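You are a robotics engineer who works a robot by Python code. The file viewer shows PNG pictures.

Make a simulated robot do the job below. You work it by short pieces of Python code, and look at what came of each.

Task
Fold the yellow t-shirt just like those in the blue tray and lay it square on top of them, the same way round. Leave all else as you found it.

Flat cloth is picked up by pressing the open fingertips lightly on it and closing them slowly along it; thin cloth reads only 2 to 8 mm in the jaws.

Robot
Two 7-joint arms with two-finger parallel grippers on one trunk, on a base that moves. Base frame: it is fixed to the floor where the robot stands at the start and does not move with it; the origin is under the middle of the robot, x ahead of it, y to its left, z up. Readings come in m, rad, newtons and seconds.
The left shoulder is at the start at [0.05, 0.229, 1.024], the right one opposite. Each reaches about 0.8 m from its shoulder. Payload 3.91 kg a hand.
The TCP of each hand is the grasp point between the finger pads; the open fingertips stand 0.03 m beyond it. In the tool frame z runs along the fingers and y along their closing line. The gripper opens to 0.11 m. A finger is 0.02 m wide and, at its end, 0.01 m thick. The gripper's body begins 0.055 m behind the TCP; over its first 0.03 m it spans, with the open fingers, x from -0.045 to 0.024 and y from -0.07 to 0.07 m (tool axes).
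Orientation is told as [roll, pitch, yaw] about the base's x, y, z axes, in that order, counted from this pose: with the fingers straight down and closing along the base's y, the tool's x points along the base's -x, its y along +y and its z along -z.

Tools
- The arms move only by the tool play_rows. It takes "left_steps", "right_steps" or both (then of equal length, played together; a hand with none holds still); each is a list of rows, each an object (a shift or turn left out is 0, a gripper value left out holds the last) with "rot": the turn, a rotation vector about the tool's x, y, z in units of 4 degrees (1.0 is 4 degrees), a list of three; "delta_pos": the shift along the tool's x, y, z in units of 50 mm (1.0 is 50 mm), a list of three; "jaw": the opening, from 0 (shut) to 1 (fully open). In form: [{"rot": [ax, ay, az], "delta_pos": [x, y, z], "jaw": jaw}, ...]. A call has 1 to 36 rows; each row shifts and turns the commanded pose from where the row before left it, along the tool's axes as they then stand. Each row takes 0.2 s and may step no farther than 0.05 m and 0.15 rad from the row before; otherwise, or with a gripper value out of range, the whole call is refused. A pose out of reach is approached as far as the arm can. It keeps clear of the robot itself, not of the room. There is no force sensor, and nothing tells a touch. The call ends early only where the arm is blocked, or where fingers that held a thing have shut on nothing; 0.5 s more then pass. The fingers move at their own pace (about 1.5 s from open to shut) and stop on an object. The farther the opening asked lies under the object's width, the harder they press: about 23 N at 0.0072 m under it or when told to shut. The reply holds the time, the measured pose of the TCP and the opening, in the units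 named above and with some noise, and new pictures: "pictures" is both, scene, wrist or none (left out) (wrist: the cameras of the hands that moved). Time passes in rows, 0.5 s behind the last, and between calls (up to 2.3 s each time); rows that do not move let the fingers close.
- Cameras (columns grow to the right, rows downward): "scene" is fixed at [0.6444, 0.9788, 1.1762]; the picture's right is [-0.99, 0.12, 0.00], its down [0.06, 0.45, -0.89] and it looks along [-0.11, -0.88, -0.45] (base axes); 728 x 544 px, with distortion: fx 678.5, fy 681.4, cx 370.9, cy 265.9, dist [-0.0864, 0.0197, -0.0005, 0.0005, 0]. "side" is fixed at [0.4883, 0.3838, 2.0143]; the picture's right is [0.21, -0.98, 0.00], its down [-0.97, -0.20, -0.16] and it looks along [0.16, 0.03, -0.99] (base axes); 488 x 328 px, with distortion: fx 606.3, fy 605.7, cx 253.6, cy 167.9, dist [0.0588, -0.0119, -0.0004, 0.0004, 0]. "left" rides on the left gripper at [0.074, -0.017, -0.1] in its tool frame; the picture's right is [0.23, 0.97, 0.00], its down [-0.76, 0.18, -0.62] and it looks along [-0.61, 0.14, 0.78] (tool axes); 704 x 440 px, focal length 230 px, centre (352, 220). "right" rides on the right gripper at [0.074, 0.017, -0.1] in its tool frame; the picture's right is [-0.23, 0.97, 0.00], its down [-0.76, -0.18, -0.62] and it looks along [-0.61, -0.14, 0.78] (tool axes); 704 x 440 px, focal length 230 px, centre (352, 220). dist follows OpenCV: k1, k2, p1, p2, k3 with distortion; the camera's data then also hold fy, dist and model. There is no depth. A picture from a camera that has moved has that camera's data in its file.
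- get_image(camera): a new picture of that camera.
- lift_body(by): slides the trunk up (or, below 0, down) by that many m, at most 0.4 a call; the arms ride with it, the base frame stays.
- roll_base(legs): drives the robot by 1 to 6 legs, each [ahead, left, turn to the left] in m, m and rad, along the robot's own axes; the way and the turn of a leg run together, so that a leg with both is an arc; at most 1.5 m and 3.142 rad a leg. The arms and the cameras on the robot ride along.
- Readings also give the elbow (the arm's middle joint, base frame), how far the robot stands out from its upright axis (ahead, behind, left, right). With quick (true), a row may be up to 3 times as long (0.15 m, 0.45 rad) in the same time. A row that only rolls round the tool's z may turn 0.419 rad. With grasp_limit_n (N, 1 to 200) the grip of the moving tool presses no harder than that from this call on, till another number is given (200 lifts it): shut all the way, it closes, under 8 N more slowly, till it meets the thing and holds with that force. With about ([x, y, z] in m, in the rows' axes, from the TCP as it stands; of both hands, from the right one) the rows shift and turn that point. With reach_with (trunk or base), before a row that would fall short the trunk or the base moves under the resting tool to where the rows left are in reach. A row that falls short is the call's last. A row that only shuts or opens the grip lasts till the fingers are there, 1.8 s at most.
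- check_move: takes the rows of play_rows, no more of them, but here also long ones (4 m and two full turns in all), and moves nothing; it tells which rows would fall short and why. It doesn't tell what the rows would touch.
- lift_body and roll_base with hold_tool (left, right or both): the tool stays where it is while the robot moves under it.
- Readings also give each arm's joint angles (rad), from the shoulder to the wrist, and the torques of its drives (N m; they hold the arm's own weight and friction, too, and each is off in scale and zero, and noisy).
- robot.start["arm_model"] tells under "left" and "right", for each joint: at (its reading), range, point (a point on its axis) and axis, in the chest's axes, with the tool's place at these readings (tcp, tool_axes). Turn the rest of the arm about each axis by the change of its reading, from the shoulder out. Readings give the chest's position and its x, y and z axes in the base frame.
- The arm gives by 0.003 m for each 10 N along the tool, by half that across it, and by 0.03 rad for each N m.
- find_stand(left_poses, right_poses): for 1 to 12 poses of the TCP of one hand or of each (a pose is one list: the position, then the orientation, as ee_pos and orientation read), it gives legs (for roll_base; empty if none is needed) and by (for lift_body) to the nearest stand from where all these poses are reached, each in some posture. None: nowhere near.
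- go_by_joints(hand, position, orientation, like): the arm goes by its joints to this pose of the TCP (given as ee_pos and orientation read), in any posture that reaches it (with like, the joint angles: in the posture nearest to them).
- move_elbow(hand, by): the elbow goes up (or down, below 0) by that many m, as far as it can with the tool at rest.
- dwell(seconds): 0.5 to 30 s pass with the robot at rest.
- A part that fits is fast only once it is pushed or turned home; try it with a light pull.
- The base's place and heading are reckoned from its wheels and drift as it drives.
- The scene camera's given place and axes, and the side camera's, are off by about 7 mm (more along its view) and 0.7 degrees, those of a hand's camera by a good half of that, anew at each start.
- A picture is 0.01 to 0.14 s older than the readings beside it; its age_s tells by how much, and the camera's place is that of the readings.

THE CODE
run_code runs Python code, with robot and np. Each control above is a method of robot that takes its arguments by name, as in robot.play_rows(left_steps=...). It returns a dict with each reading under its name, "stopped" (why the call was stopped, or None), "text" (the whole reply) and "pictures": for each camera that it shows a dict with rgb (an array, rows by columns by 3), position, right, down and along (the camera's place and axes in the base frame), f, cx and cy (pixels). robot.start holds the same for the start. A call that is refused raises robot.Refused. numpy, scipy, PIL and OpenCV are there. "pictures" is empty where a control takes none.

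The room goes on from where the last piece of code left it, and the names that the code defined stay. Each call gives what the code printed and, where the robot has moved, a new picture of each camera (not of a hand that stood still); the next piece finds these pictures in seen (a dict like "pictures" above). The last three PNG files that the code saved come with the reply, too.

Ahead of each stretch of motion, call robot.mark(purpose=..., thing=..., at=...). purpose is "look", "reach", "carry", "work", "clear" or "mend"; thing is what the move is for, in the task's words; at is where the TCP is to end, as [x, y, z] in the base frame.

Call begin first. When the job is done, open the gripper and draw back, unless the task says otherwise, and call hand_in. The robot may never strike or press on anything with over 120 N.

Request:
begin()

```text
The code runs in /workdir/runs/start0.
time_s: 0.0
left_ee_pos: [0.3187, 0.3368, 0.9672]
left_orientation: [-0.002, -0.005, -0.007]
left_gripper_width: 0.11
left_joint angles: [-0.049, 1.953, 0.351, 2.178, 2.049, -1.576, 0.682]
left_joint torques: [8.18, 6.08, 4.9, -2.21, -0.17, -0.07, 0.13]
left_elbow: [0.0749, 0.5141, 1.1451]
right_ee_pos: [0.3455, 0.0517, 0.9294]
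right_orientation: [-0.005, 0.009, 0.002]
right_gripper_width: 0.11
right_joint angles: [1.759, 0.117, -1.45, 1.756, 1.792, -1.679, 1.66]
right_joint torques: [13.23, 0.57, 6.49, -0.87, -0.03, -0.03, -0.11]
right_elbow: [0.354, -0.2459, 1.0841]
trunk travel left (down, up): [-0.244, 0.259]
robot x, y, heading: [0.0018, 0.0005, -0.001]
stands out: [0.41, 0.3, 0.59, 0.3]
chest position: [0.0001, -0.0001, 1.0237]
chest axes: [[1.0, 0.0, 0.0], [0.0, 1.0, 0.0], [0.0, 0.0, 1.0]]
at 0 s; pictures: scene, right, left, side
```

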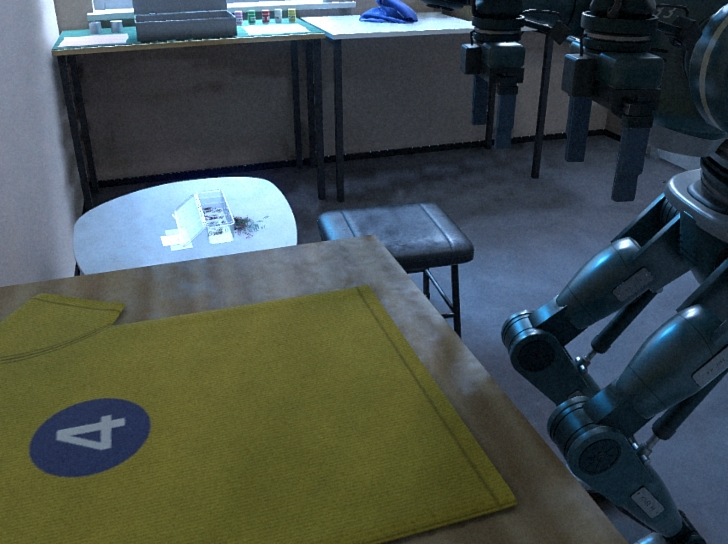

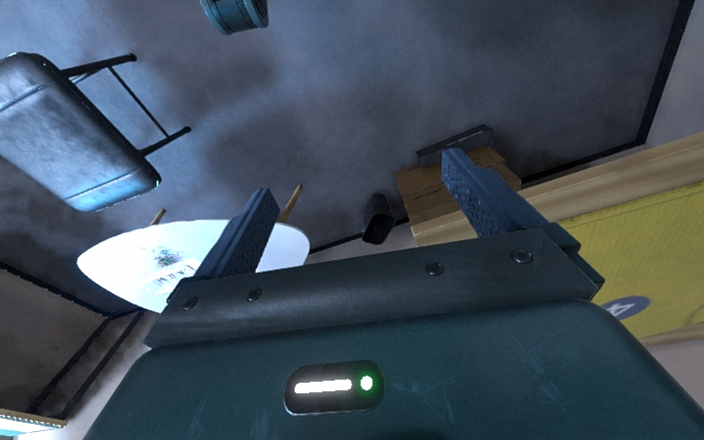

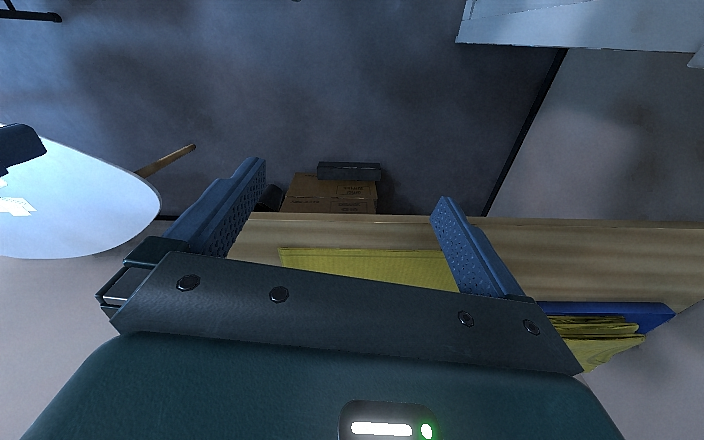

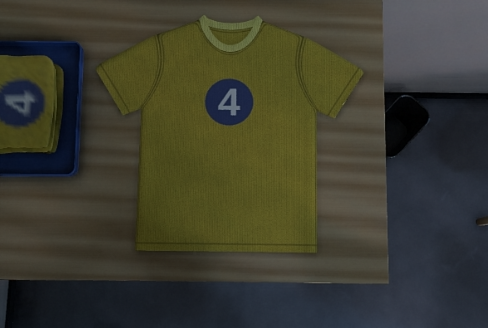

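```python
import json
from PIL import Image
s=robot.start
for k,v in s.items():
    if k not in('pictures','text'): print(k, v)
for k,p in s['pictures'].items():
    print(k,{a:(b if a!='rgb' else b.shape) for a,b in p.items()})
p=s['pictures']['side']
Image.fromarray(p['rgb']).resize((488*3,328*3),Image.LANCZOS).save('side.png')
Image.fromarray(p['rgb'][20:200,:120]).resize((120*6,180*6),Image.LANCZOS).save('tray.png')
print([m for m in dir(robot) if not m.startswith('_')])
```

```text
stopped None
time_s 0.0
left_ee_pos [0.3187, 0.3368, 0.9672]
left_orientation [-0.002, -0.005, -0.007]
left_gripper_width 0.11
left_joint angles [-0.049, 1.953, 0.351, 2.178, 2.049, -1.576, 0.682]
left_joint torques [8.18, 6.08, 4.9, -2.21, -0.17, -0.07, 0.13]
left_elbow [0.0749, 0.5141, 1.1451]
right_ee_pos [0.3455, 0.0517, 0.9294]
right_orientation [-0.005, 0.009, 0.002]
right_gripper_width 0.11
right_joint angles [1.759, 0.117, -1.45, 1.756, 1.792, -1.679, 1.66]
right_joint torques [13.23, 0.57, 6.49, -0.87, -0.03, -0.03, -0.11]
right_elbow [0.354, -0.2459, 1.0841]
trunk travel left (down, up) [-0.244, 0.259]
robot x, y, heading [0.0018, 0.0005, -0.001]
stands out [0.41, 0.3, 0.59, 0.3]
chest position [0.0001, -0.0001, 1.0237]
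chest axes [[1.0, 0.0, 0.0], [0.0, 1.0, 0.0], [0.0, 0.0, 1.0]]
arm_model {'left': {'at': [-0.04904, 1.95302, 0.35099, 2.17904, 2.04884, -1.57603, 0.68155], 'range': [[-1.15192, 2.96706], [-0.40143, 2.56563], [-2.56563, 2.56563], [0.03491, 2.51327], [-2.86234, 2.86234], [-2.00713, 2.00713], [-3.00197, 3.00197]], 'point': [[0.05, 0.1646, 0.0], [0.05, 0.229, 0.0], [0.0517, 0.3153, 0.0346], [0.0747, 0.5141, 0.1209], [0.1601, 0.4668, 0.1312], [0.3176, 0.3372, 0.1334], [0.3179, 0.3371, 0.0784]], 'axis': [[0.0, -1.0, 0.0], [0.9988, 0.0, -0.0491], [-0.0183, -0.9278, -0.3726], [0.3007, 0.3503, -0.8871], [-0.7721, 0.6354, -0.0108], [-0.6354, -0.7722, -0.0017], [-0.0053, 0.0022, 1.0]], 'slides': [False, False, False, False, False, False, False], 'tcp': [0.3186, 0.3368, -0.0566], 'tool_axes': [[-1.0, 0.0069, -0.0054], [0.007, 1.0, -0.0021], [0.0053, -0.0022, -1.0]]}, 'right': {'at': [1.75999, 0.11764, -1.45107, 1.7558, 1.79158, -1.67848, 1.65911], 'range': [[-1.15192, 2.96706], [-0.40143, 2.56563], [-2.56563, 2.56563], [0.03491, 2.51327], [-2.86234, 2.86234], [-2.00713, 2.00713], [-3.00197, 3.00197]], 'point': [[0.05, -0.1646, 0.0], [0.05, -0.229, 0.0], [0.1407, -0.2399, 0.0174], [0.3542, -0.2456, 0.0607], [0.3652, -0.1492, 0.0747], [0.347, 0.0529, 0.0956], [0.3465, 0.0526, 0.0406]], 'axis': [[0.0, -1.0, 0.0], [0.1881, 0.0, -0.9822], [0.9754, -0.1173, 0.1868], [-0.2005, -0.1186, 0.9725], [-0.089, 0.9907, 0.1025], [0.9959, 0.0904, -0.0089], [-0.0084, -0.0058, -0.9999]], 'slides': [False, False, False, False, False, False, False], 'tcp': [0.3454, 0.0518, -0.0944], 'tool_axes': [[-1.0, -0.0023, 0.0084], [-0.0023, 1.0, -0.0058], [-0.0084, -0.0058, -0.9999]]}}
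scene {'position': array([0.6444, 0.9788, 1.1762]), 'right': array([-0.9924,  0.1228,  0.    ]), 'down': array([ 0.0558,  0.4507, -0.8909]), 'along': array([-0.1094, -0.8842, -0.4541]), 'f': 678.5, 'cx': 370.9, 'cy': 265.9, 'fy': 681.4, 'dist': array([-0.0864,  0.0197, -0.0005,  0.0005,  0.    ]), 'model': 'radial', 'age_s': 0.059, 'rgb': (544, 728, 3)}
right {'position': array([0.2712, 0.0696, 1.0305]), 'right': array([ 0.2252,  0.9743, -0.0066]), 'down': array([ 0.7662, -0.1728,  0.6189]), 'along': array([ 0.6018, -0.1444, -0.7855]), 'f': 229.6, 'cx': 352.0, 'cy': 220.0, 'age_s': 0.048, 'rgb': (440, 704, 3)}
left {'position': array([0.2466, 0.3204, 1.0674]), 'right': array([-0.2203,  0.9754, -0.0026]), 'down': array([0.7585, 0.1729, 0.6283]), 'along': array([ 0.6132,  0.1365, -0.778 ]), 'f': 229.6, 'cx': 352.0, 'cy': 220.0, 'age_s': 0.046, 'rgb': (440, 704, 3)}
side {'position': array([0.4883, 0.3838, 2.0143]), 'right': array([ 0.2058, -0.9786,  0.    ]), 'down': array([-0.9653, -0.203 , -0.1641]), 'along': array([ 0.1606,  0.0338, -0.9864]), 'f': 606.3, 'cx': 253.6, 'cy': 167.9, 'fy': 605.7, 'dist': array([ 0.0588, -0.0119, -0.0004,  0.0004,  0.    ]), 'model': 'radial', 'age_s': 0.097, 'rgb': (328, 488, 3)}
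['Refused', 'start']
at 0 s; pictures: side.png, tray.png
```

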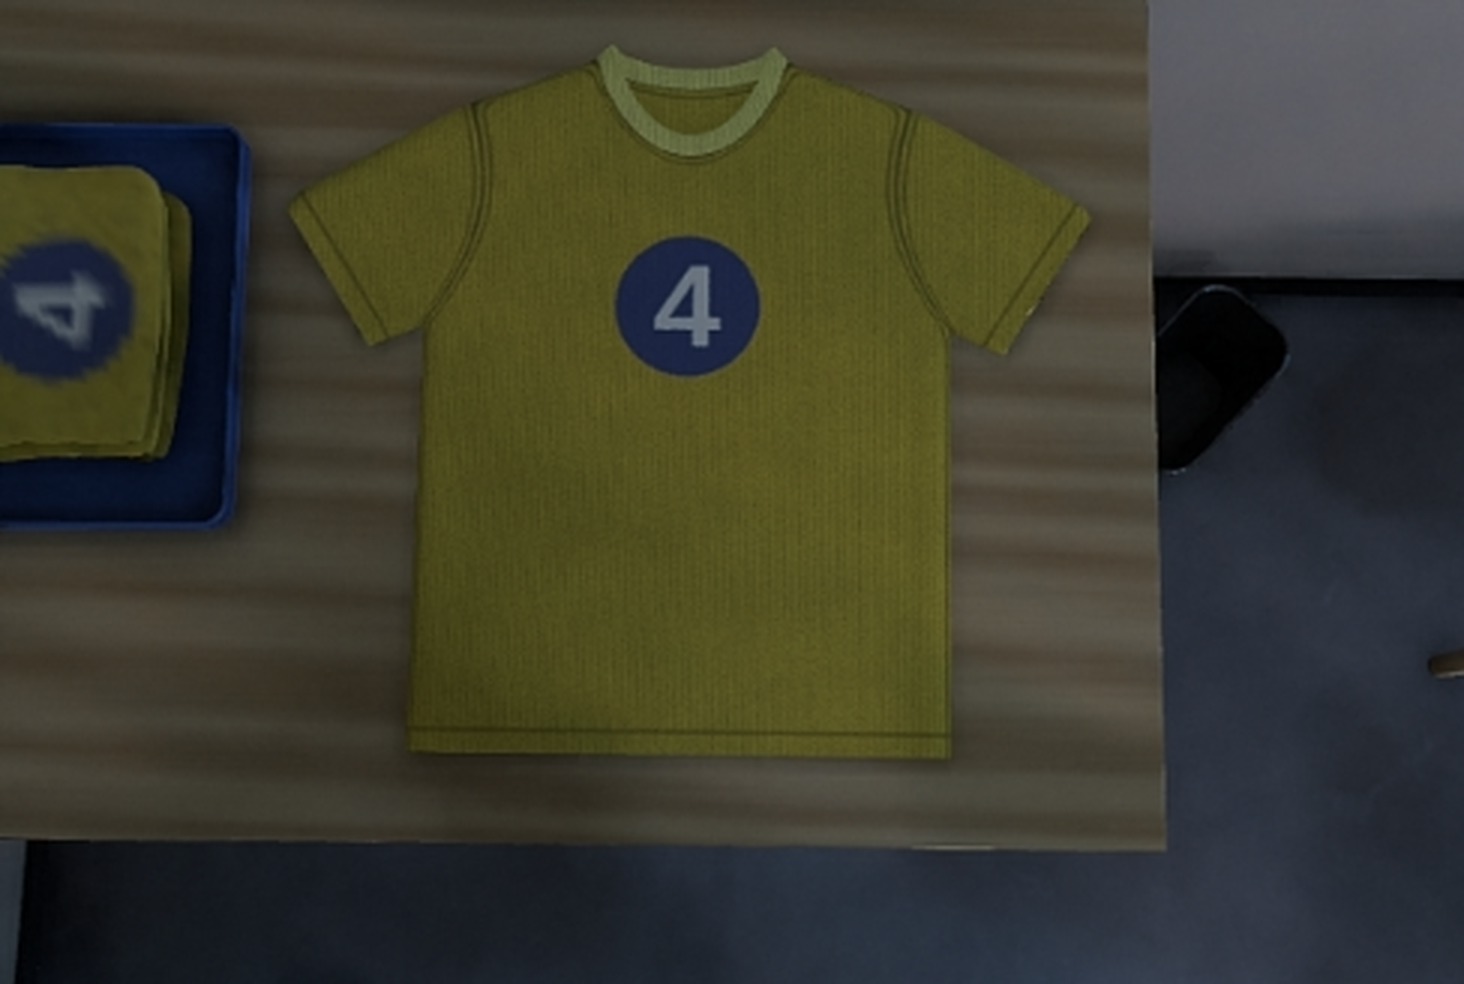

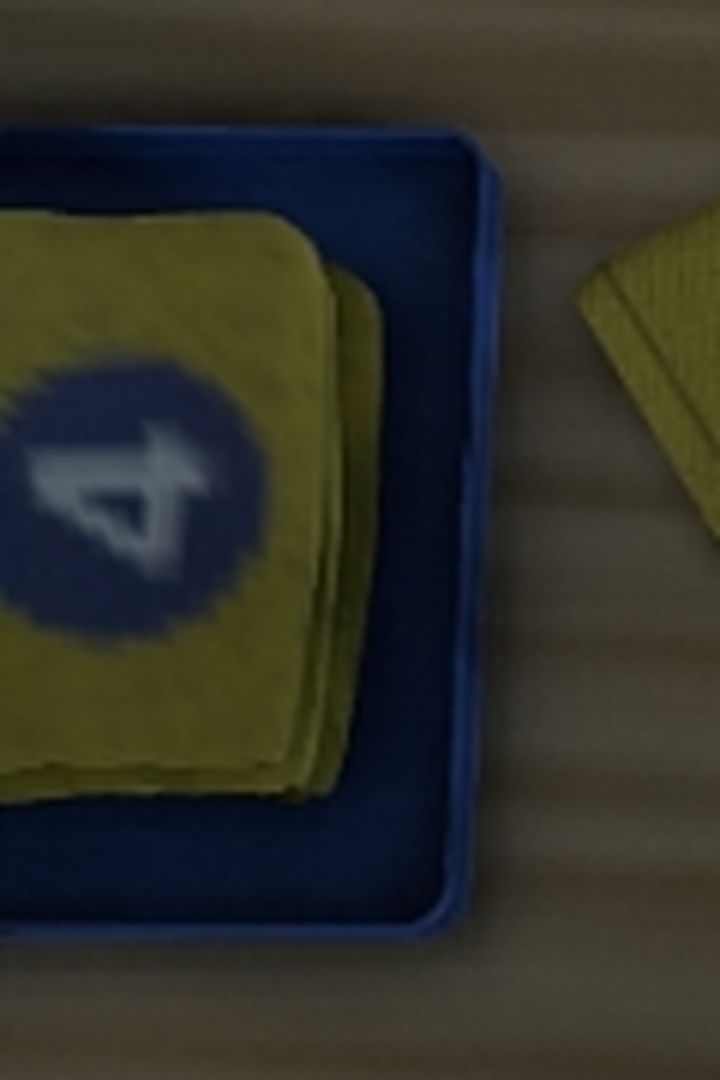

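```python
import cv2
from scipy.spatial.transform import Rotation as Rot
def K_(p): return np.array([[p['f'],0,p['cx']],[0,p.get('fy',p['f']),p['cy']],[0,0,1.]])
def D_(p): return np.array(p.get('dist',np.zeros(5)),float)
def ray(p,uv):
    n=cv2.undistortPoints(np.array([[uv]],float),K_(p),D_(p))[0,0]
    d=n[0]*np.array(p['right'])+n[1]*np.array(p['down'])+np.array(p['along'])
    return np.array(p['position']),d/np.linalg.norm(d)
def onz(p,uv,z):
    o,d=ray(p,uv); return o+d*(z-o[2])/d[2]
def tri(*obs):
    A=np.zeros((3,3));b=np.zeros(3);rs=[]
    for p,uv in obs:
        o,d=ray(p,uv);M=np.eye(3)-np.outer(d,d);A+=M;b+=M@o;rs.append((o,d))
    x=np.linalg.solve(A,b)
    return x,[round(float(np.linalg.norm(np.cross(x-o,d))),4) for o,d in rs]
def proj(p,X):
    X=np.atleast_2d(np.array(X,float))-np.array(p['position'])
    c=np.stack([X@np.array(p['right']),X@np.array(p['down']),X@np.array(p['along'])],1)
    uv,_=cv2.projectPoints(c,np.zeros(3),np.zeros(3),K_(p),D_(p))
    return uv[:,0]
def ortho(p,z,x0,x1,y0,y1,res=0.001,img=None):
    xs=np.arange(x1,x0,-res);ys=np.arange(y1,y0,-res)
    X,Y=np.meshgrid(xs,ys,indexing='ij')
    P=np.stack([X.ravel(),Y.ravel(),np.full(X.size,z)],1)
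    uv=proj(p,P).reshape(X.shape+(2,)).astype(np.float32)
    dep=((P-p['position'])@np.array(p['along'])).reshape(X.shape)
    uv[dep<0.01]=-100
    return cv2.remap(p['rgb'] if img is None else img,uv[...,0],uv[...,1],cv2.INTER_CUBIC)
def crop(p,u0,v0,u1,v1,sc,name,gain=1.0):
    im=np.clip(p['rgb'][v0:v1,u0:u1].astype(float)*gain,0,255).astype(np.uint8)
    Image.fromarray(im).resize(((u1-u0)*sc,(v1-v0)*sc),Image.BICUBIC).save(name)
P0=s['pictures']
np.set_printoptions(precision=4,suppress=True)
pairs={'hemR':((360,286),(316.5,252)),'hemL':((516,503),(136,250)),'tabcorner':((372,235),(388.3,283)),'slvRtop':((39,294),(363.5,71)),'slvRbot':((125,305),(335,117.5)),'print':((90,437),(229.2,102))}
for k,(a,b) in pairs.items(): print(k,tri((P0['scene'],a),(P0['side'],b)))
crop(P0['scene'],0,200,728,544,2,'a.png',1.5)
crop(P0['left'],380,180,704,440,4,'b.png',1.5)
```

```text
hemR (array([0.5581, 0.2654, 0.782 ]), [0.0112, 0.0112])
hemL (array([0.4819, 0.6211, 0.7808]), [0.0058, 0.0058])
tabcorner (array([0.5263, 0.1142, 0.7795]), [0.0095, 0.0095])
slvRtop (array([0.9459, 0.2435, 0.7846]), [0.0071, 0.0071])
slvRbot (array([0.8354, 0.2829, 0.785 ]), [0.0078, 0.0078])
print (array([0.8235, 0.5063, 0.782 ]), [0.0077, 0.0077])
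at 0 s; pictures: a.png, b.png
```

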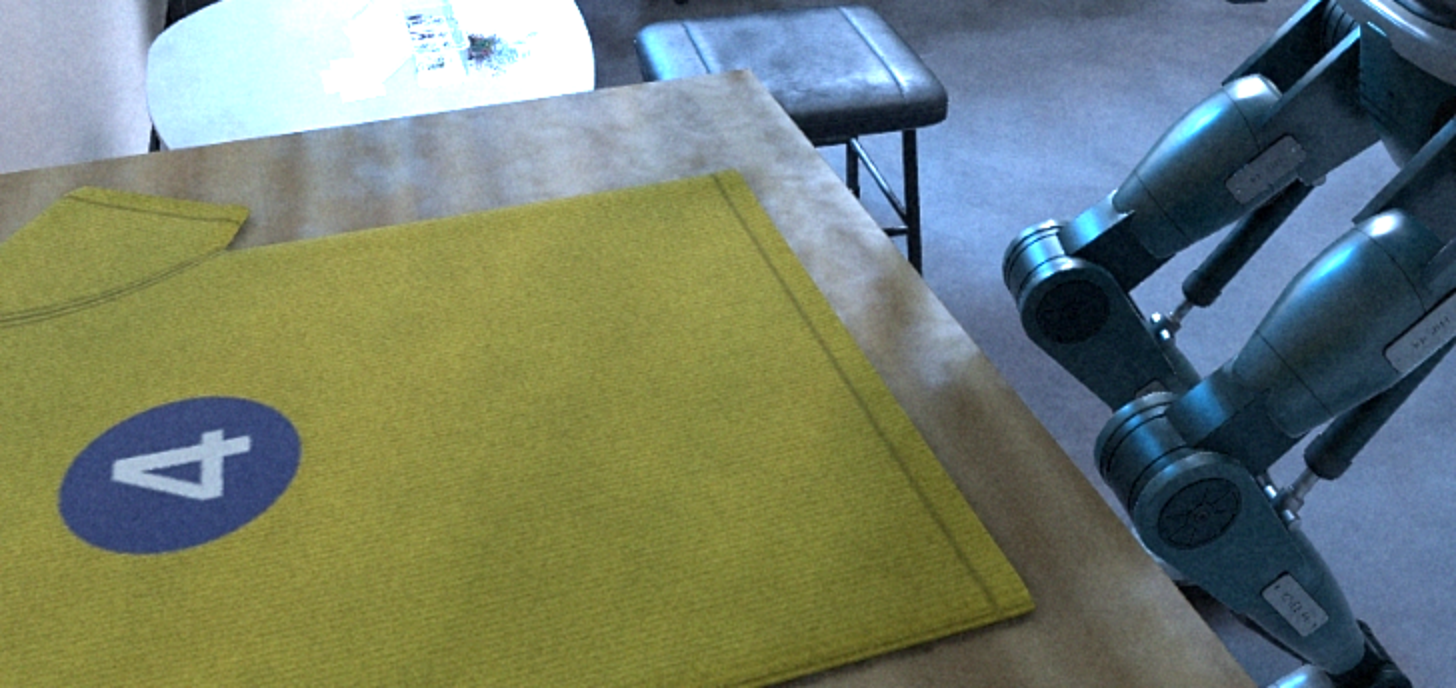

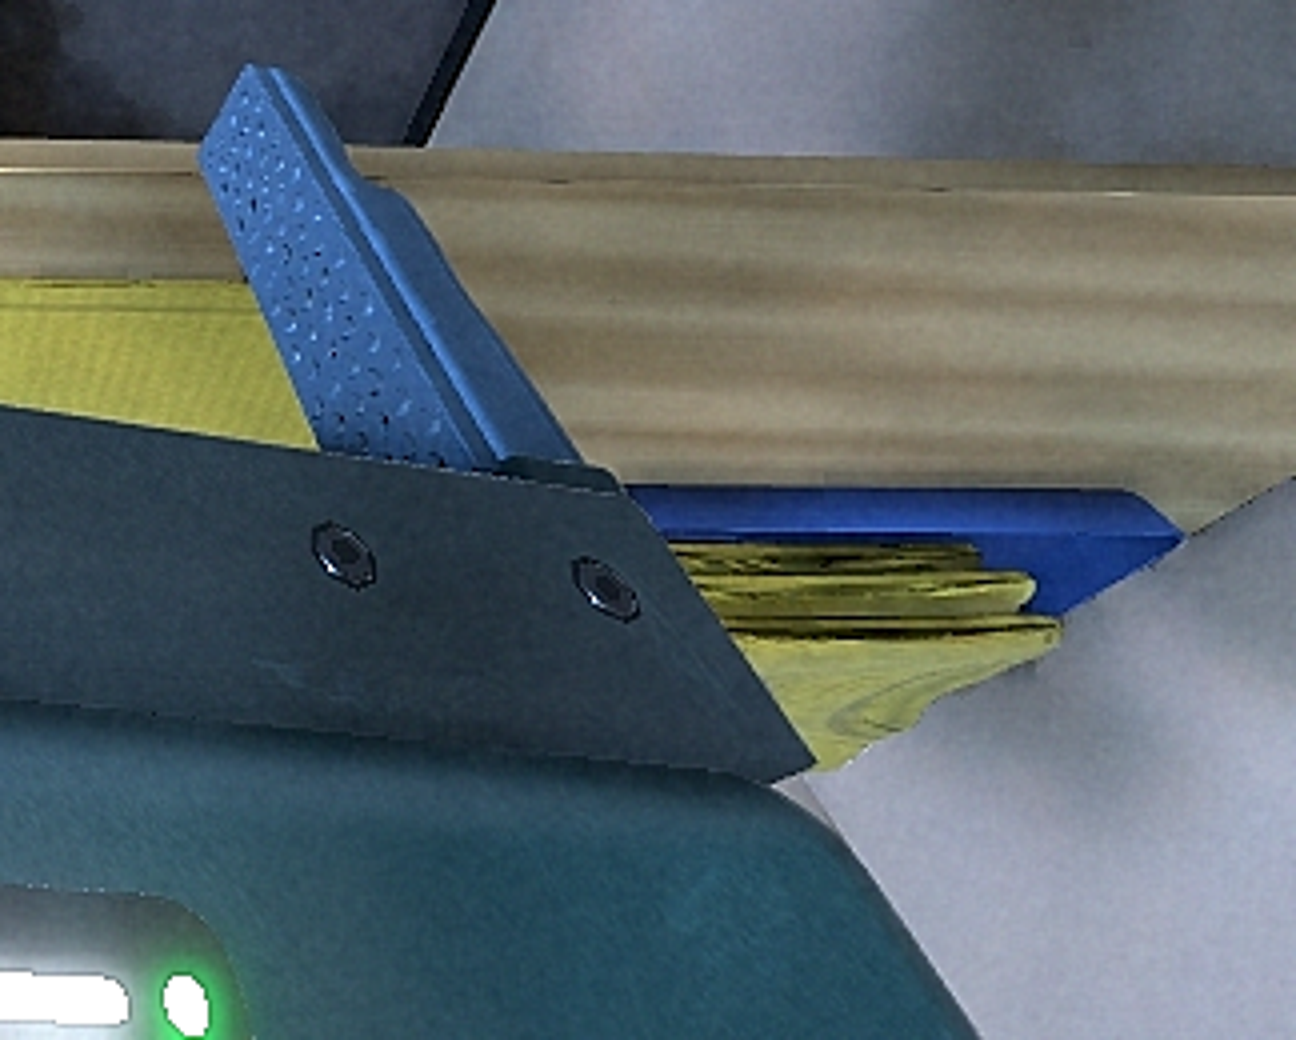

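```python
def avg(cam,n=6):
    ims=[]
    for i in range(n):
        r=robot.get_image(camera=cam); p=r['pictures'][cam]; ims.append(p['rgb'].astype(float))
    p=dict(p); p['f32']=np.mean(ims,0); p['rgb']=np.clip(p['f32']+0.5,0,255).astype(np.uint8); return p
A0={c:avg(c,8) for c in ['side','scene','left','right']}
ZT=0.78
for n,uv in dict(e1=(0,279.5),e2=(388.3,283),e3=(382.5,0)).items(): print(n,onz(A0['side'],uv,ZT))
a=onz(A0['side'],(0,279.5),ZT);b=onz(A0['side'],(388.3,283),ZT);c=onz(A0['side'],(382.5,0),ZT)
print(np.arctan2((a-b)[1],(a-b)[0])-np.pi/2,np.arctan2((c-b)[1],(c-b)[0]))
a=onz(A0['scene'],(628,543),ZT);b=onz(A0['scene'],(372,235),ZT);c=onz(A0['scene'],(0,287),ZT)
print(a,b,c,np.arctan2((a-b)[1],(a-b)[0])-np.pi/2,np.arctan2((c-b)[1],(c-b)[0]))
def gam(im,g=0.6): return (255*(np.clip(im,0,255)/255.)**g).astype(np.uint8)
Image.fromarray(gam(A0['side']['f32'][30:190,:100])).resize((700,1120),Image.BICUBIC).save('a.png')
Image.fromarray(gam(A0['left']['f32'][290:385,520:690])).resize((170*8,95*8),Image.BICUBIC).save('b.png')
Image.fromarray(gam(A0['left']['f32'])).resize((1408,880),Image.BICUBIC).save('c.png')
```

```text
e1 [0.3662 0.8717 0.78  ]
e2 [0.5168 0.1158 0.78  ]
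e3 [1.1041 0.2306 0.78  ]
0.19672621004054514 0.1929900940684892
[0.418 0.668 0.78 ] [0.5357 0.1126 0.78  ] [1.0134 0.2081 0.78  ] 0.20868908149264898 0.19721671034153698
at 0 s; pictures: a.png, b.png, c.png
```

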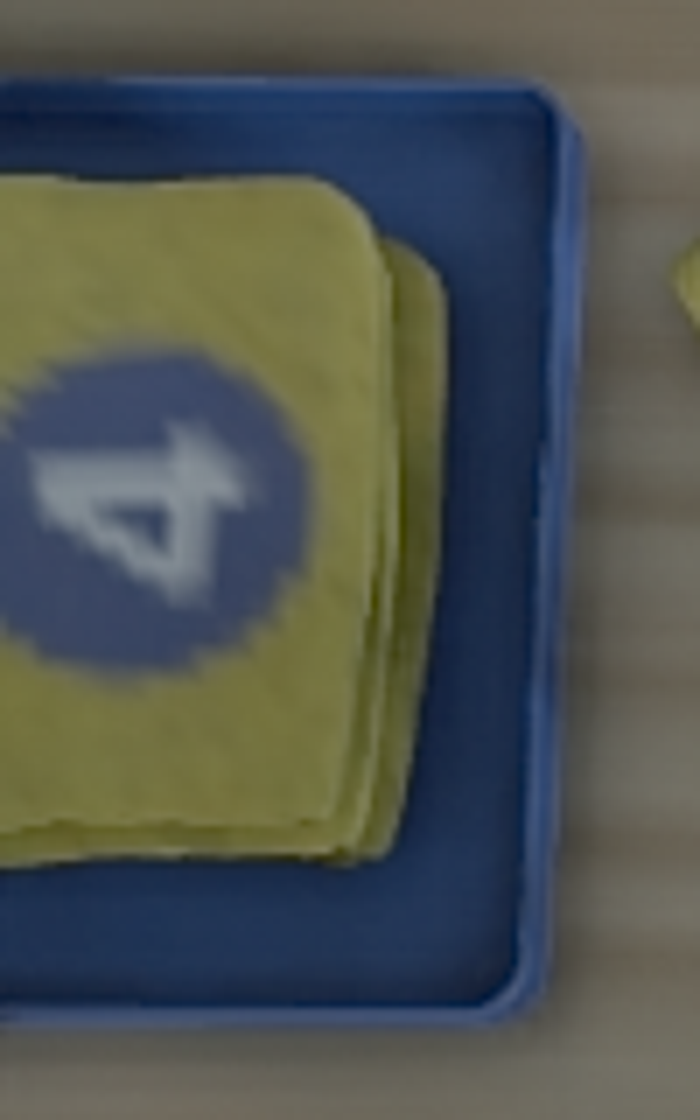

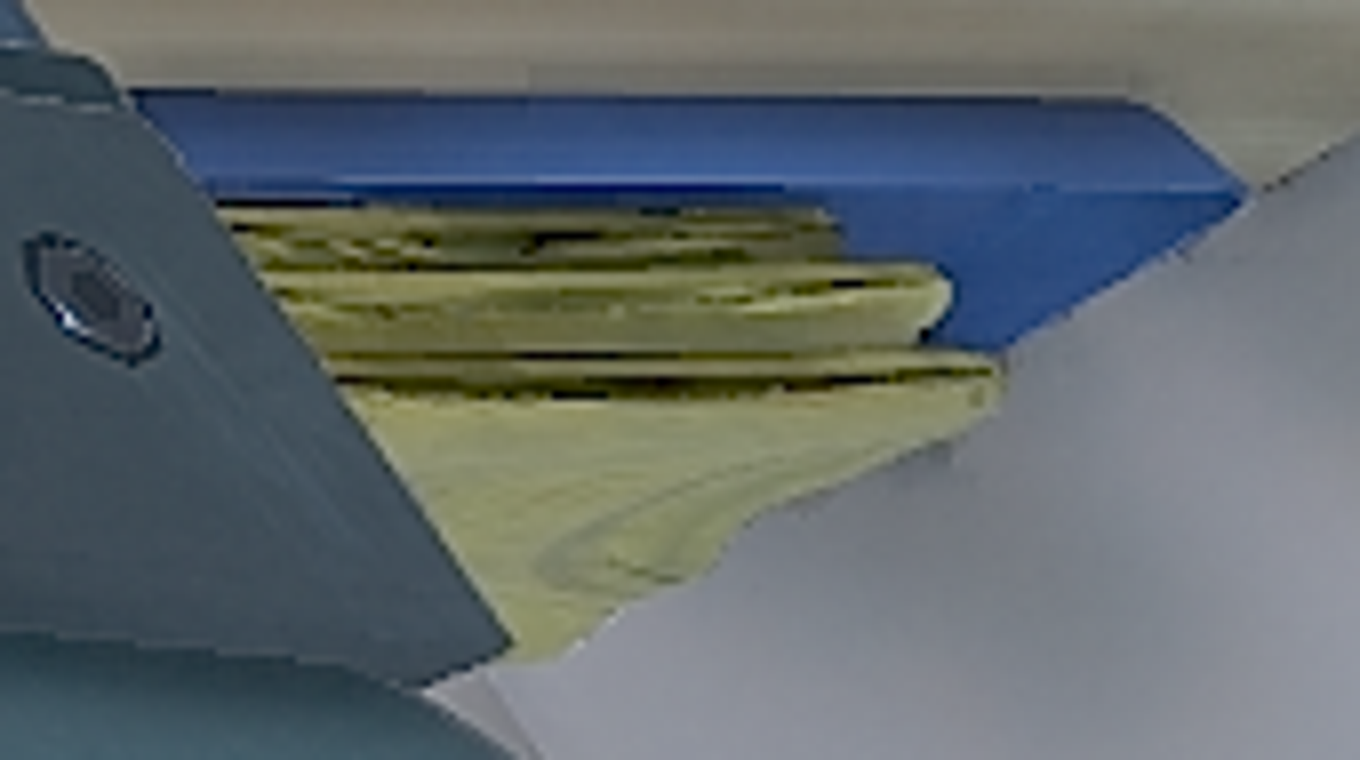

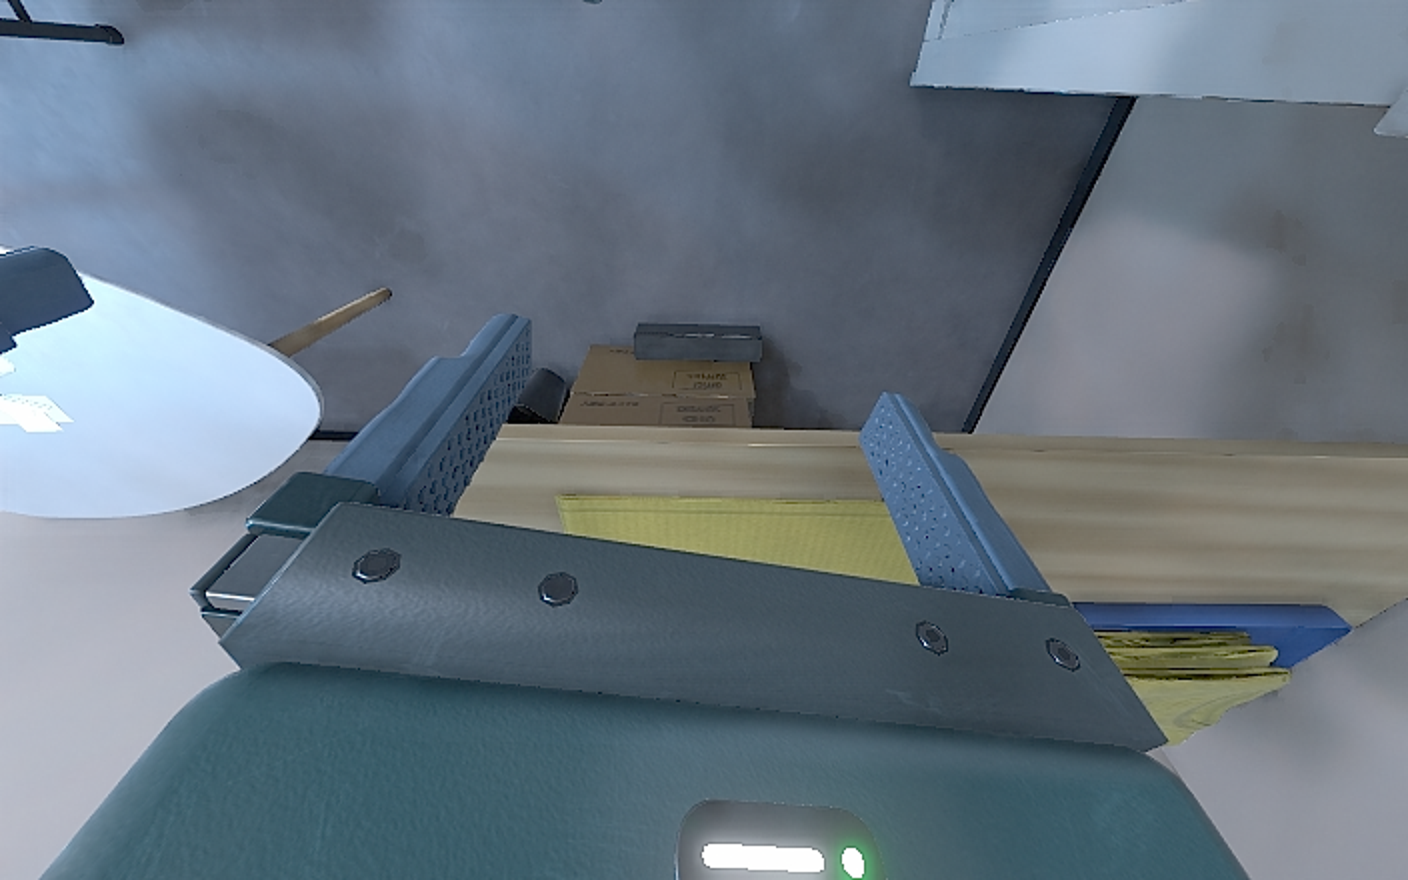

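```python
TH=0.198
RT=Rot.from_euler('z',TH).as_matrix()
def T(X): return np.array(X,float)@RT      # base -> table
def B(X): return np.array(X,float)@RT.T    # table -> base
def tp(p):
    q=dict(p)
    for k in('position','right','down','along'): q[k]=T(p[k])
    return q
S=tp(A0['side']);C=tp(A0['scene']);L=tp(A0['left']);R_=tp(A0['right'])
pts=dict(hemL=(409,750),hemR=(951,757),pitL=(424,327),pitR=(950,335),slLb=(371,346),slLt=(289,209),slRb=(1005,354),slRt=(1091,213),shL=(474,103),shR=(910,108),colL=(611,45),colR=(777,47),nkL=(595,63),nkR=(792,65),colback=(694,68),colfront=(692,156),prt=(688,306),tabc=(1166,850),tabl=(0,838))
for k,uv in pts.items(): print(k,onz(S,((uv[0]+.5)/3-.5,(uv[1]+.5)/3-.5),0.783))
print('floor, left cam')
for k,uv in dict(white1=(456,43),white2=(566,48),white3=(470,0),wall1=(485,215),wall2=(563,50),box1=(317,162),box2=(381,163),box3=(296,173),leg=(195,146),stool=(60,18),far=(180,217)).items(): print(k,onz(L,uv,0))
print('table, left cam')
for k,uv in dict(hemR=(278,248),edge=(300,219),edge2=(700,228),trayb=(660,303),wall=(700,301),wall2=(640,348)).items(): print(k,onz(L,uv,ZT))
print('side floor', onz(S,(8,281),0),onz(S,(4,327),0),onz(S,(440,96),0),onz(S,(478,222),0))
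for k,uv in dict(st1=(319,215),st2=(440,203),st3=(473,250)).items(): print(k,onz(C,uv,0.45))
Image.fromarray(gam(ortho(L,0,-0.3,1.6,-0.8,1.6,0.002))).save('a.png')
Image.fromarray(gam(ortho(R_,0,-0.3,1.6,-0.8,1.6,0.002))).save('b.png')
Image.fromarray(gam(A0['scene']['f32'])).resize((1456,1088),Image.BICUBIC).save('c.png')
```

```text
hemL [0.5903 0.5168 0.783 ]
hemR [0.5888 0.1539 0.783 ]
pitL [0.8824 0.5184 0.783 ]
pitR [0.8802 0.1523 0.783 ]
slLb [0.8684 0.5546 0.783 ]
slLt [0.9665 0.6159 0.783 ]
slRb [0.8669 0.1142 0.783 ]
slRt [0.9691 0.0529 0.783 ]
shL [1.0463 0.489  0.783 ]
shR [1.0457 0.1797 0.783 ]
colL [1.0908 0.3929 0.783 ]
colR [1.0905 0.2744 0.783 ]
nkL [1.0772 0.404  0.783 ]
nkR [1.0771 0.2636 0.783 ]
colback [1.0742 0.3334 0.783 ]
colfront [1.0089 0.3339 0.783 ]
prt [0.8994 0.335  0.783 ]
tabc [0.5296 0.0125 0.783 ]
tabl [0.5315 0.7821 0.783 ]
floor, left cam
white1 [0.3197 0.6461 0.    ]
white2 [0.3244 1.0589 0.    ]
white3 [0.2047 0.6578 0.    ]
wall1 [1.1084 1.0621 0.    ]
wall2 [0.3306 1.0513 0.    ]
box1 [0.801  0.1011 0.    ]
box2 [0.7983 0.4192 0.    ]
box3 [ 0.8642 -0.011   0.    ]
leg [ 0.7344 -0.4726  0.    ]
stool [ 0.2843 -0.7604  0.    ]
far [ 1.1704 -0.736   0.    ]
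table, left cam
hemR [0.6046 0.1399 0.78  ]
edge [0.5369 0.1871 0.78  ]
edge2 [0.5387 0.8438 0.78  ]
trayb [0.7594 0.9715 0.78  ]
wall [0.749  1.0533 0.78  ]
wall2 [0.9926 1.1182 0.78  ]
side floor [0.5108 1.0742 0.    ] [0.367  1.0747 0.    ] [ 1.1442 -0.3504  0.    ] [ 0.7154 -0.4568  0.    ]
st1 [ 0.4134 -0.8571  0.45  ]
st2 [ 0.0601 -0.8335  0.45  ]
st3 [ 0.1077 -0.5211  0.45  ]
at 0 s; pictures: a.png, b.png, c.png
```

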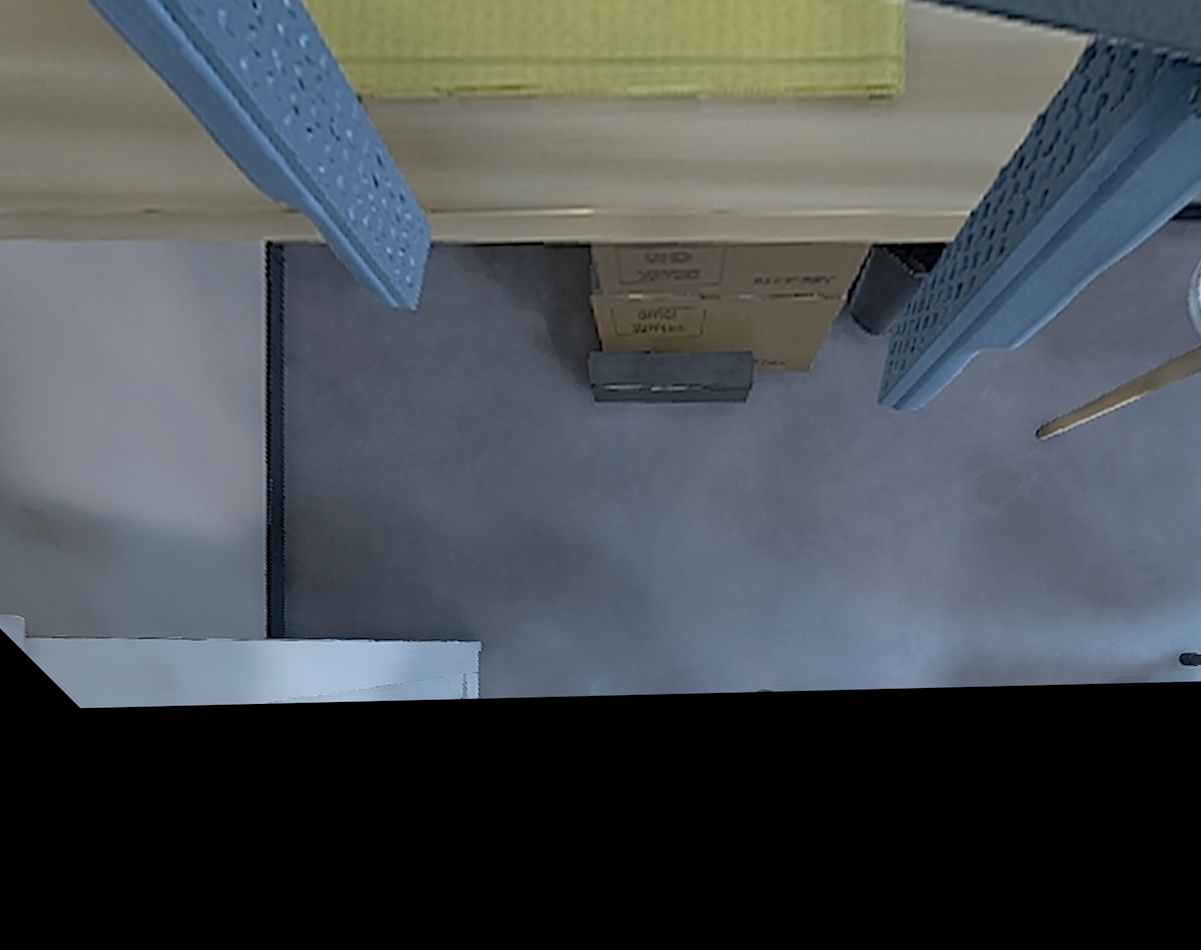

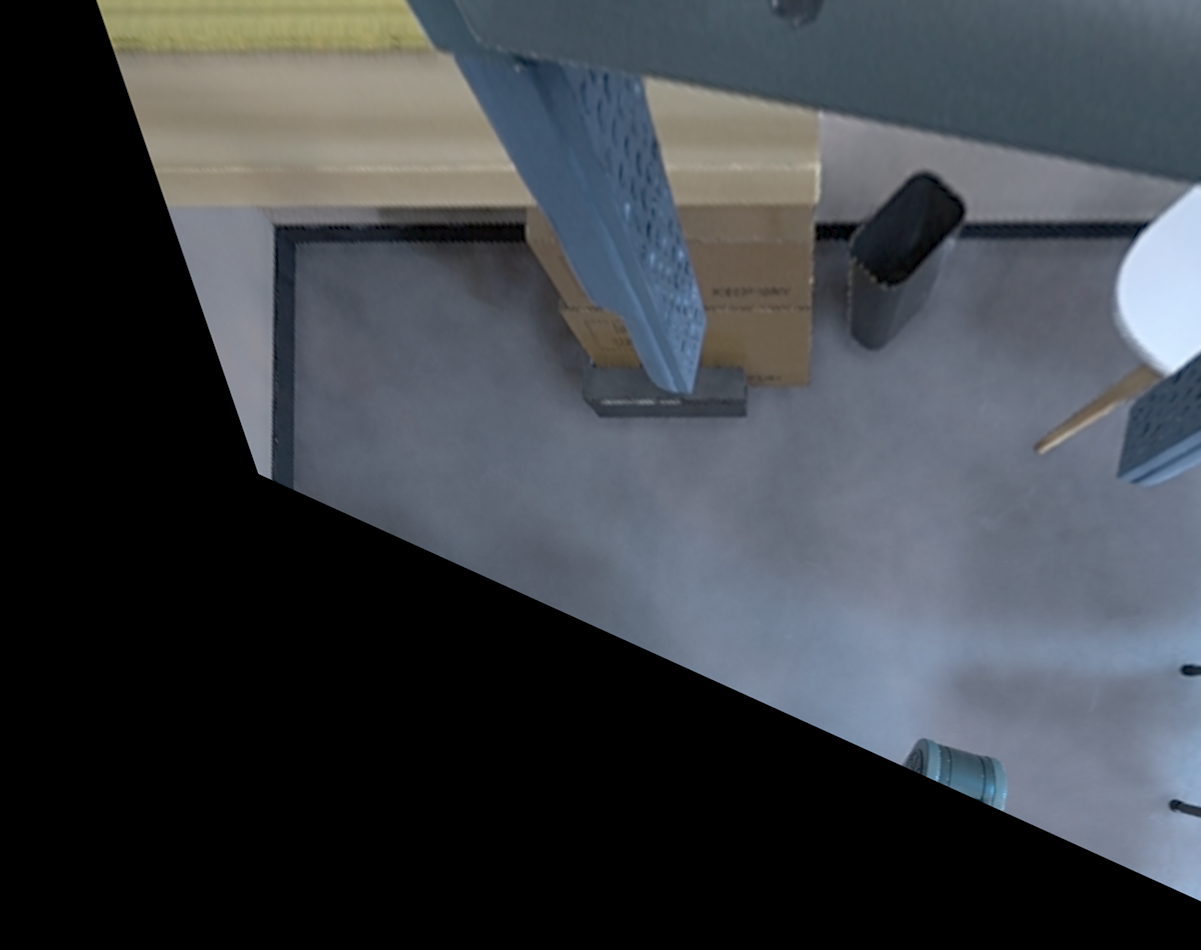

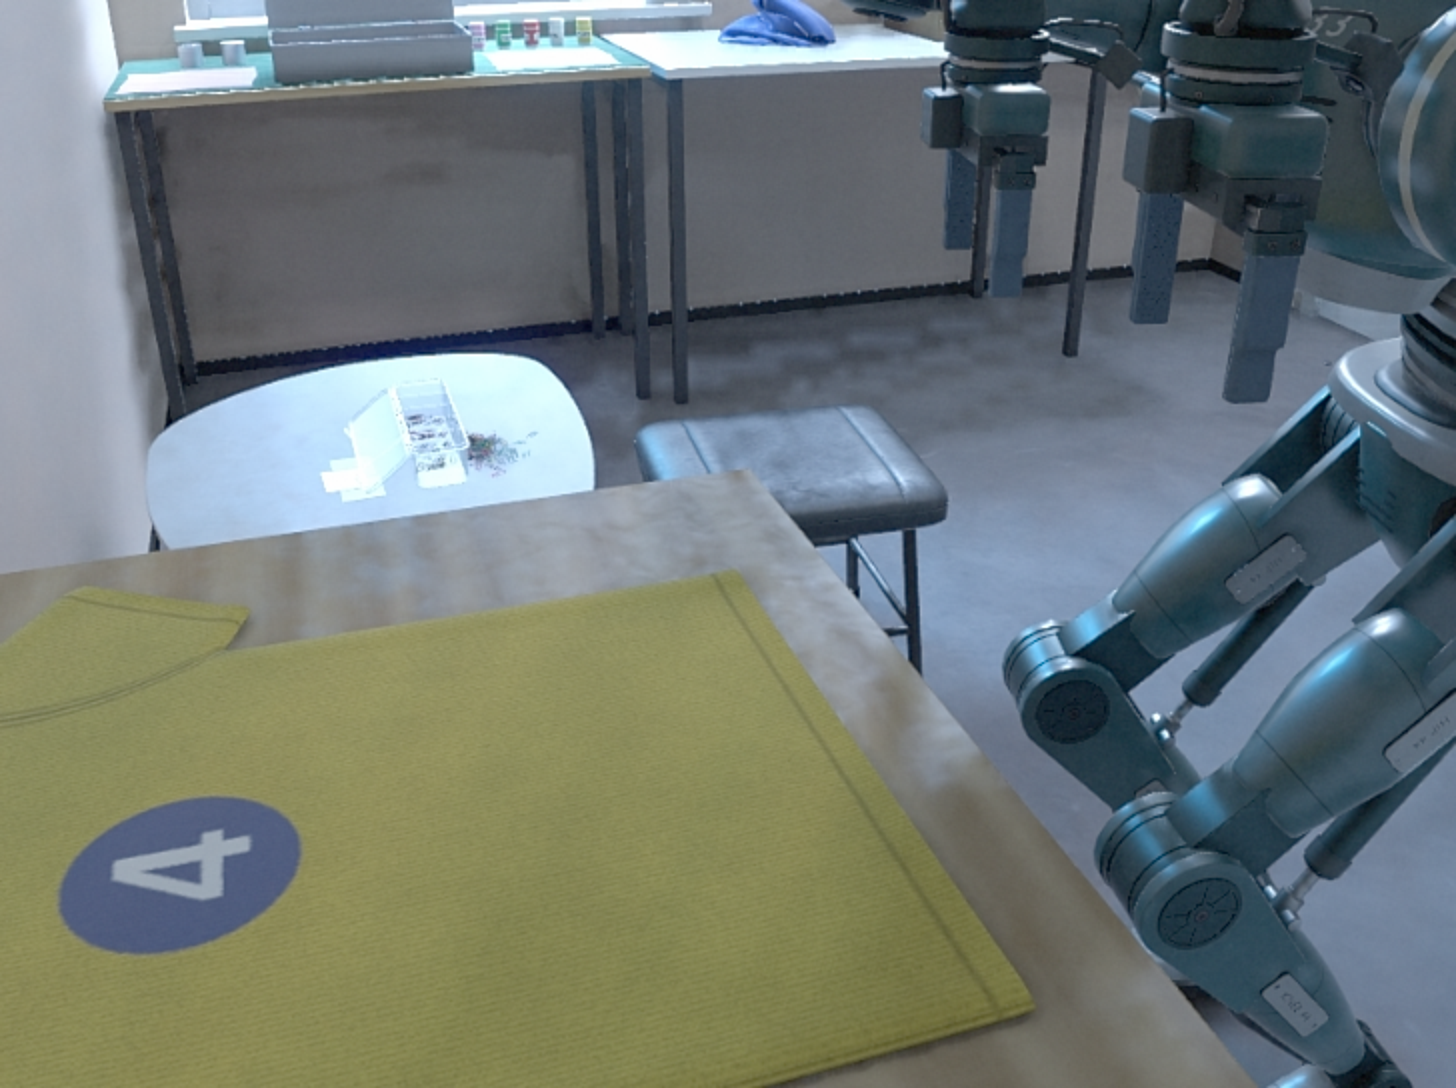

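```python
def onplane(p,uv,ax,val):
    o,d=ray(p,uv); return o+d*(val-o[ax])/d[ax]
sc=A0['scene']
for y0 in (0.1,0.13,0.16):
    print(y0,'kneeL',onplane(sc,(600,458),1,y0+0.04),'kneeR',onplane(sc,(537,355),1,-y0+0.04))
for n,uv,y in [('kneeLfront',(548,425),0.13),('kneeRfront',(501,335),-0.13),('thighR',(615,240),-0.13),('thighL',(690,307),0.13),('plate',(666,190),0),('plate2',(690,222),0.05),('chest',(640,95),0),('chest2',(655,140),0)]:
    print(n,onplane(sc,uv,1,y))
print('cab top',onplane(L,(688,66),0,0.335),onplane(L,(688,66),0,0.35))
# tray + stack
for n,uv in dict(rimfar=(77/1,41.5),rimnear=(74,174.5)).items(): print(n,onz(S,uv,0.81))
for z in (0.84,0.85,0.86):
    print(z,[onz(S,((a+.5)/7-.5,(b+.5)/7-.5+30),z)[:2] for a,b in [(0,177),(300,177),(378,280),(365,550),(335,820),(0,830),(150,343),(150,683),(315,510)]])
    print('   L',[onz(L,((a+.5)/8-.5+520,(b+.5)/8-.5+290),z)[:2] for a,b in [(400,400),(995,385),(535,570),(510,660)]])
```

```text
0.1 kneeL [0.1337 0.14   0.3413] kneeR [ 0.1914 -0.06    0.4292]
0.13 kneeL [0.152  0.17   0.3711] kneeR [ 0.1783 -0.09    0.4076]
0.16 kneeL [0.1702 0.2    0.401 ] kneeR [ 0.1652 -0.12    0.3861]
kneeLfront [0.2368 0.13   0.4197]
kneeRfront [ 0.2432 -0.13    0.4347]
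thighR [ 0.0331 -0.13    0.6328]
thighL [0.0256 0.13   0.6346]
plate [0.0283 0.     0.7837]
plate2 [0.005  0.05   0.7463]
chest [0.104  0.     0.9426]
chest2 [0.065 0.    0.87 ]
cab top [0.335  0.8863 0.5567] [0.35   1.1947 0.3031]
rimfar [1.0167 0.6503 0.81  ]
rimnear [0.7378 0.6413 0.81  ]
0.84 [array([0.9745, 0.7931]), array([0.976 , 0.7084]), array([0.9456, 0.6846]), array([0.8661, 0.6836]), array([0.788 , 0.6871]), array([0.7841, 0.7793]), array([0.926 , 0.7476]), array([0.8267, 0.741 ]), array([0.8776, 0.6983])]
   L [array([0.8116, 0.7528]), array([0.798 , 0.9067]), array([0.9263, 0.8676]), array([1.0028, 0.9106])]
0.85 [array([0.971 , 0.7887]), array([0.9724, 0.7048]), array([0.9423, 0.6811]), array([0.8634, 0.6801]), array([0.786 , 0.6837]), array([0.7822, 0.775 ]), array([0.9228, 0.7437]), array([0.8244, 0.737 ]), array([0.8748, 0.6947])]
   L [array([0.7893, 0.7314]), array([0.7763, 0.8785]), array([0.8989, 0.8411]), array([0.9721, 0.8822])]
0.86 [array([0.9674, 0.7843]), array([0.9688, 0.7011]), array([0.939 , 0.6777]), array([0.8608, 0.6767]), array([0.784 , 0.6802]), array([0.7802, 0.7708]), array([0.9196, 0.7397]), array([0.8221, 0.7331]), array([0.8721, 0.6912])]
   L [array([0.767 , 0.7099]), array([0.7546, 0.8503]), array([0.8716, 0.8146]), array([0.9414, 0.8539])]
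at 0 s; pictures: none, as the robot has not moved
```

```python
print(onplane(L,(700,52),1,0.646),onplane(L,(688,66),1,0.63),onplane(L,(703,68),1,0.63),onplane(L,(694,53),1,0.63))
Image.fromarray(gam(A0['left']['f32'][0:110,440:704],0.8)).resize((264*5,550),Image.BICUBIC).save('a.png')
from scipy.optimize import least_squares
AM=s['arm_model']
def fk(hand,q,full=False):
    m=AM[hand];R=np.eye(3);t=np.zeros(3);pts=[]
    for i in range(7):
        a=np.array(m['axis'][i]);a=a/np.linalg.norm(a);p=np.array(m['point'][i])
        pts.append(R@p+t)
        Ri=cv2.Rodrigues(a*(q[i]-m['at'][i]))[0]
        t=t+R@(p-Ri@p);R=R@Ri
    P=R@np.array(m['tcp'])+t;Rt=R@np.array(m['tool_axes']).T
    return (P,Rt,np.array(pts)) if full else (P,Rt)
R0=np.diag([-1.,1,-1])
def R_of(rpy): return Rot.from_euler('xyz',rpy).as_matrix()@R0
def rpy_of(R): return Rot.from_matrix(R@R0.T).as_euler('xyz')
for h in('left','right'):
    P,Rt,pts=fk(h,s[h+'_joint angles'],True);print(P,'\n',Rt,'\n',R_of(s[h+'_orientation']),np.linalg.norm(pts[3]-pts[1]),np.linalg.norm(pts[5]-pts[3]),np.linalg.norm(P-pts[5]))
r=robot.check_move(left_steps=[{'delta_pos':[-6,0,0]}]);print(r.keys());print(r['text'])
```

```text
[0.3105 0.646  0.7554] [0.3225 0.63   0.7676] [0.323  0.63   0.7817] [0.3113 0.63   0.7639]
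[ 0.3188  0.3369 -0.0564] 
 [[-1.      0.0056  0.0056]
 [ 0.0055  1.     -0.0027]
 [-0.0057 -0.0026 -1.    ]] 
 [[-1.     0.007  0.005]
 [ 0.007  1.    -0.002]
 [-0.005 -0.002 -1.   ]] 0.31065883212915074 0.3007495136312807 0.19000305260634637
[ 0.345   0.052  -0.0944] 
 [[-1.     -0.0025 -0.0096]
 [-0.0025  1.     -0.0055]
 [ 0.0096 -0.0055 -0.9999]] 
 [[-1.     -0.002  -0.009 ]
 [-0.002   1.     -0.005 ]
 [ 0.009  -0.005  -0.9999]] 0.31064077518973787 0.30061952695984084 0.19000992079359655
dict_keys(['stopped', 'text', 'left hand would fall short', 'pictures'])
left hand would fall short: row 1 (row 1: joint 1, 2 at its end (1 is at the shoulder); short by 0.023 m and 0.0 rad; another posture of the arm reaches the last pose; with reach_with the robot looks for a place from which the rows are in reach)
at 0 s; pictures: scene, side, a.png
```

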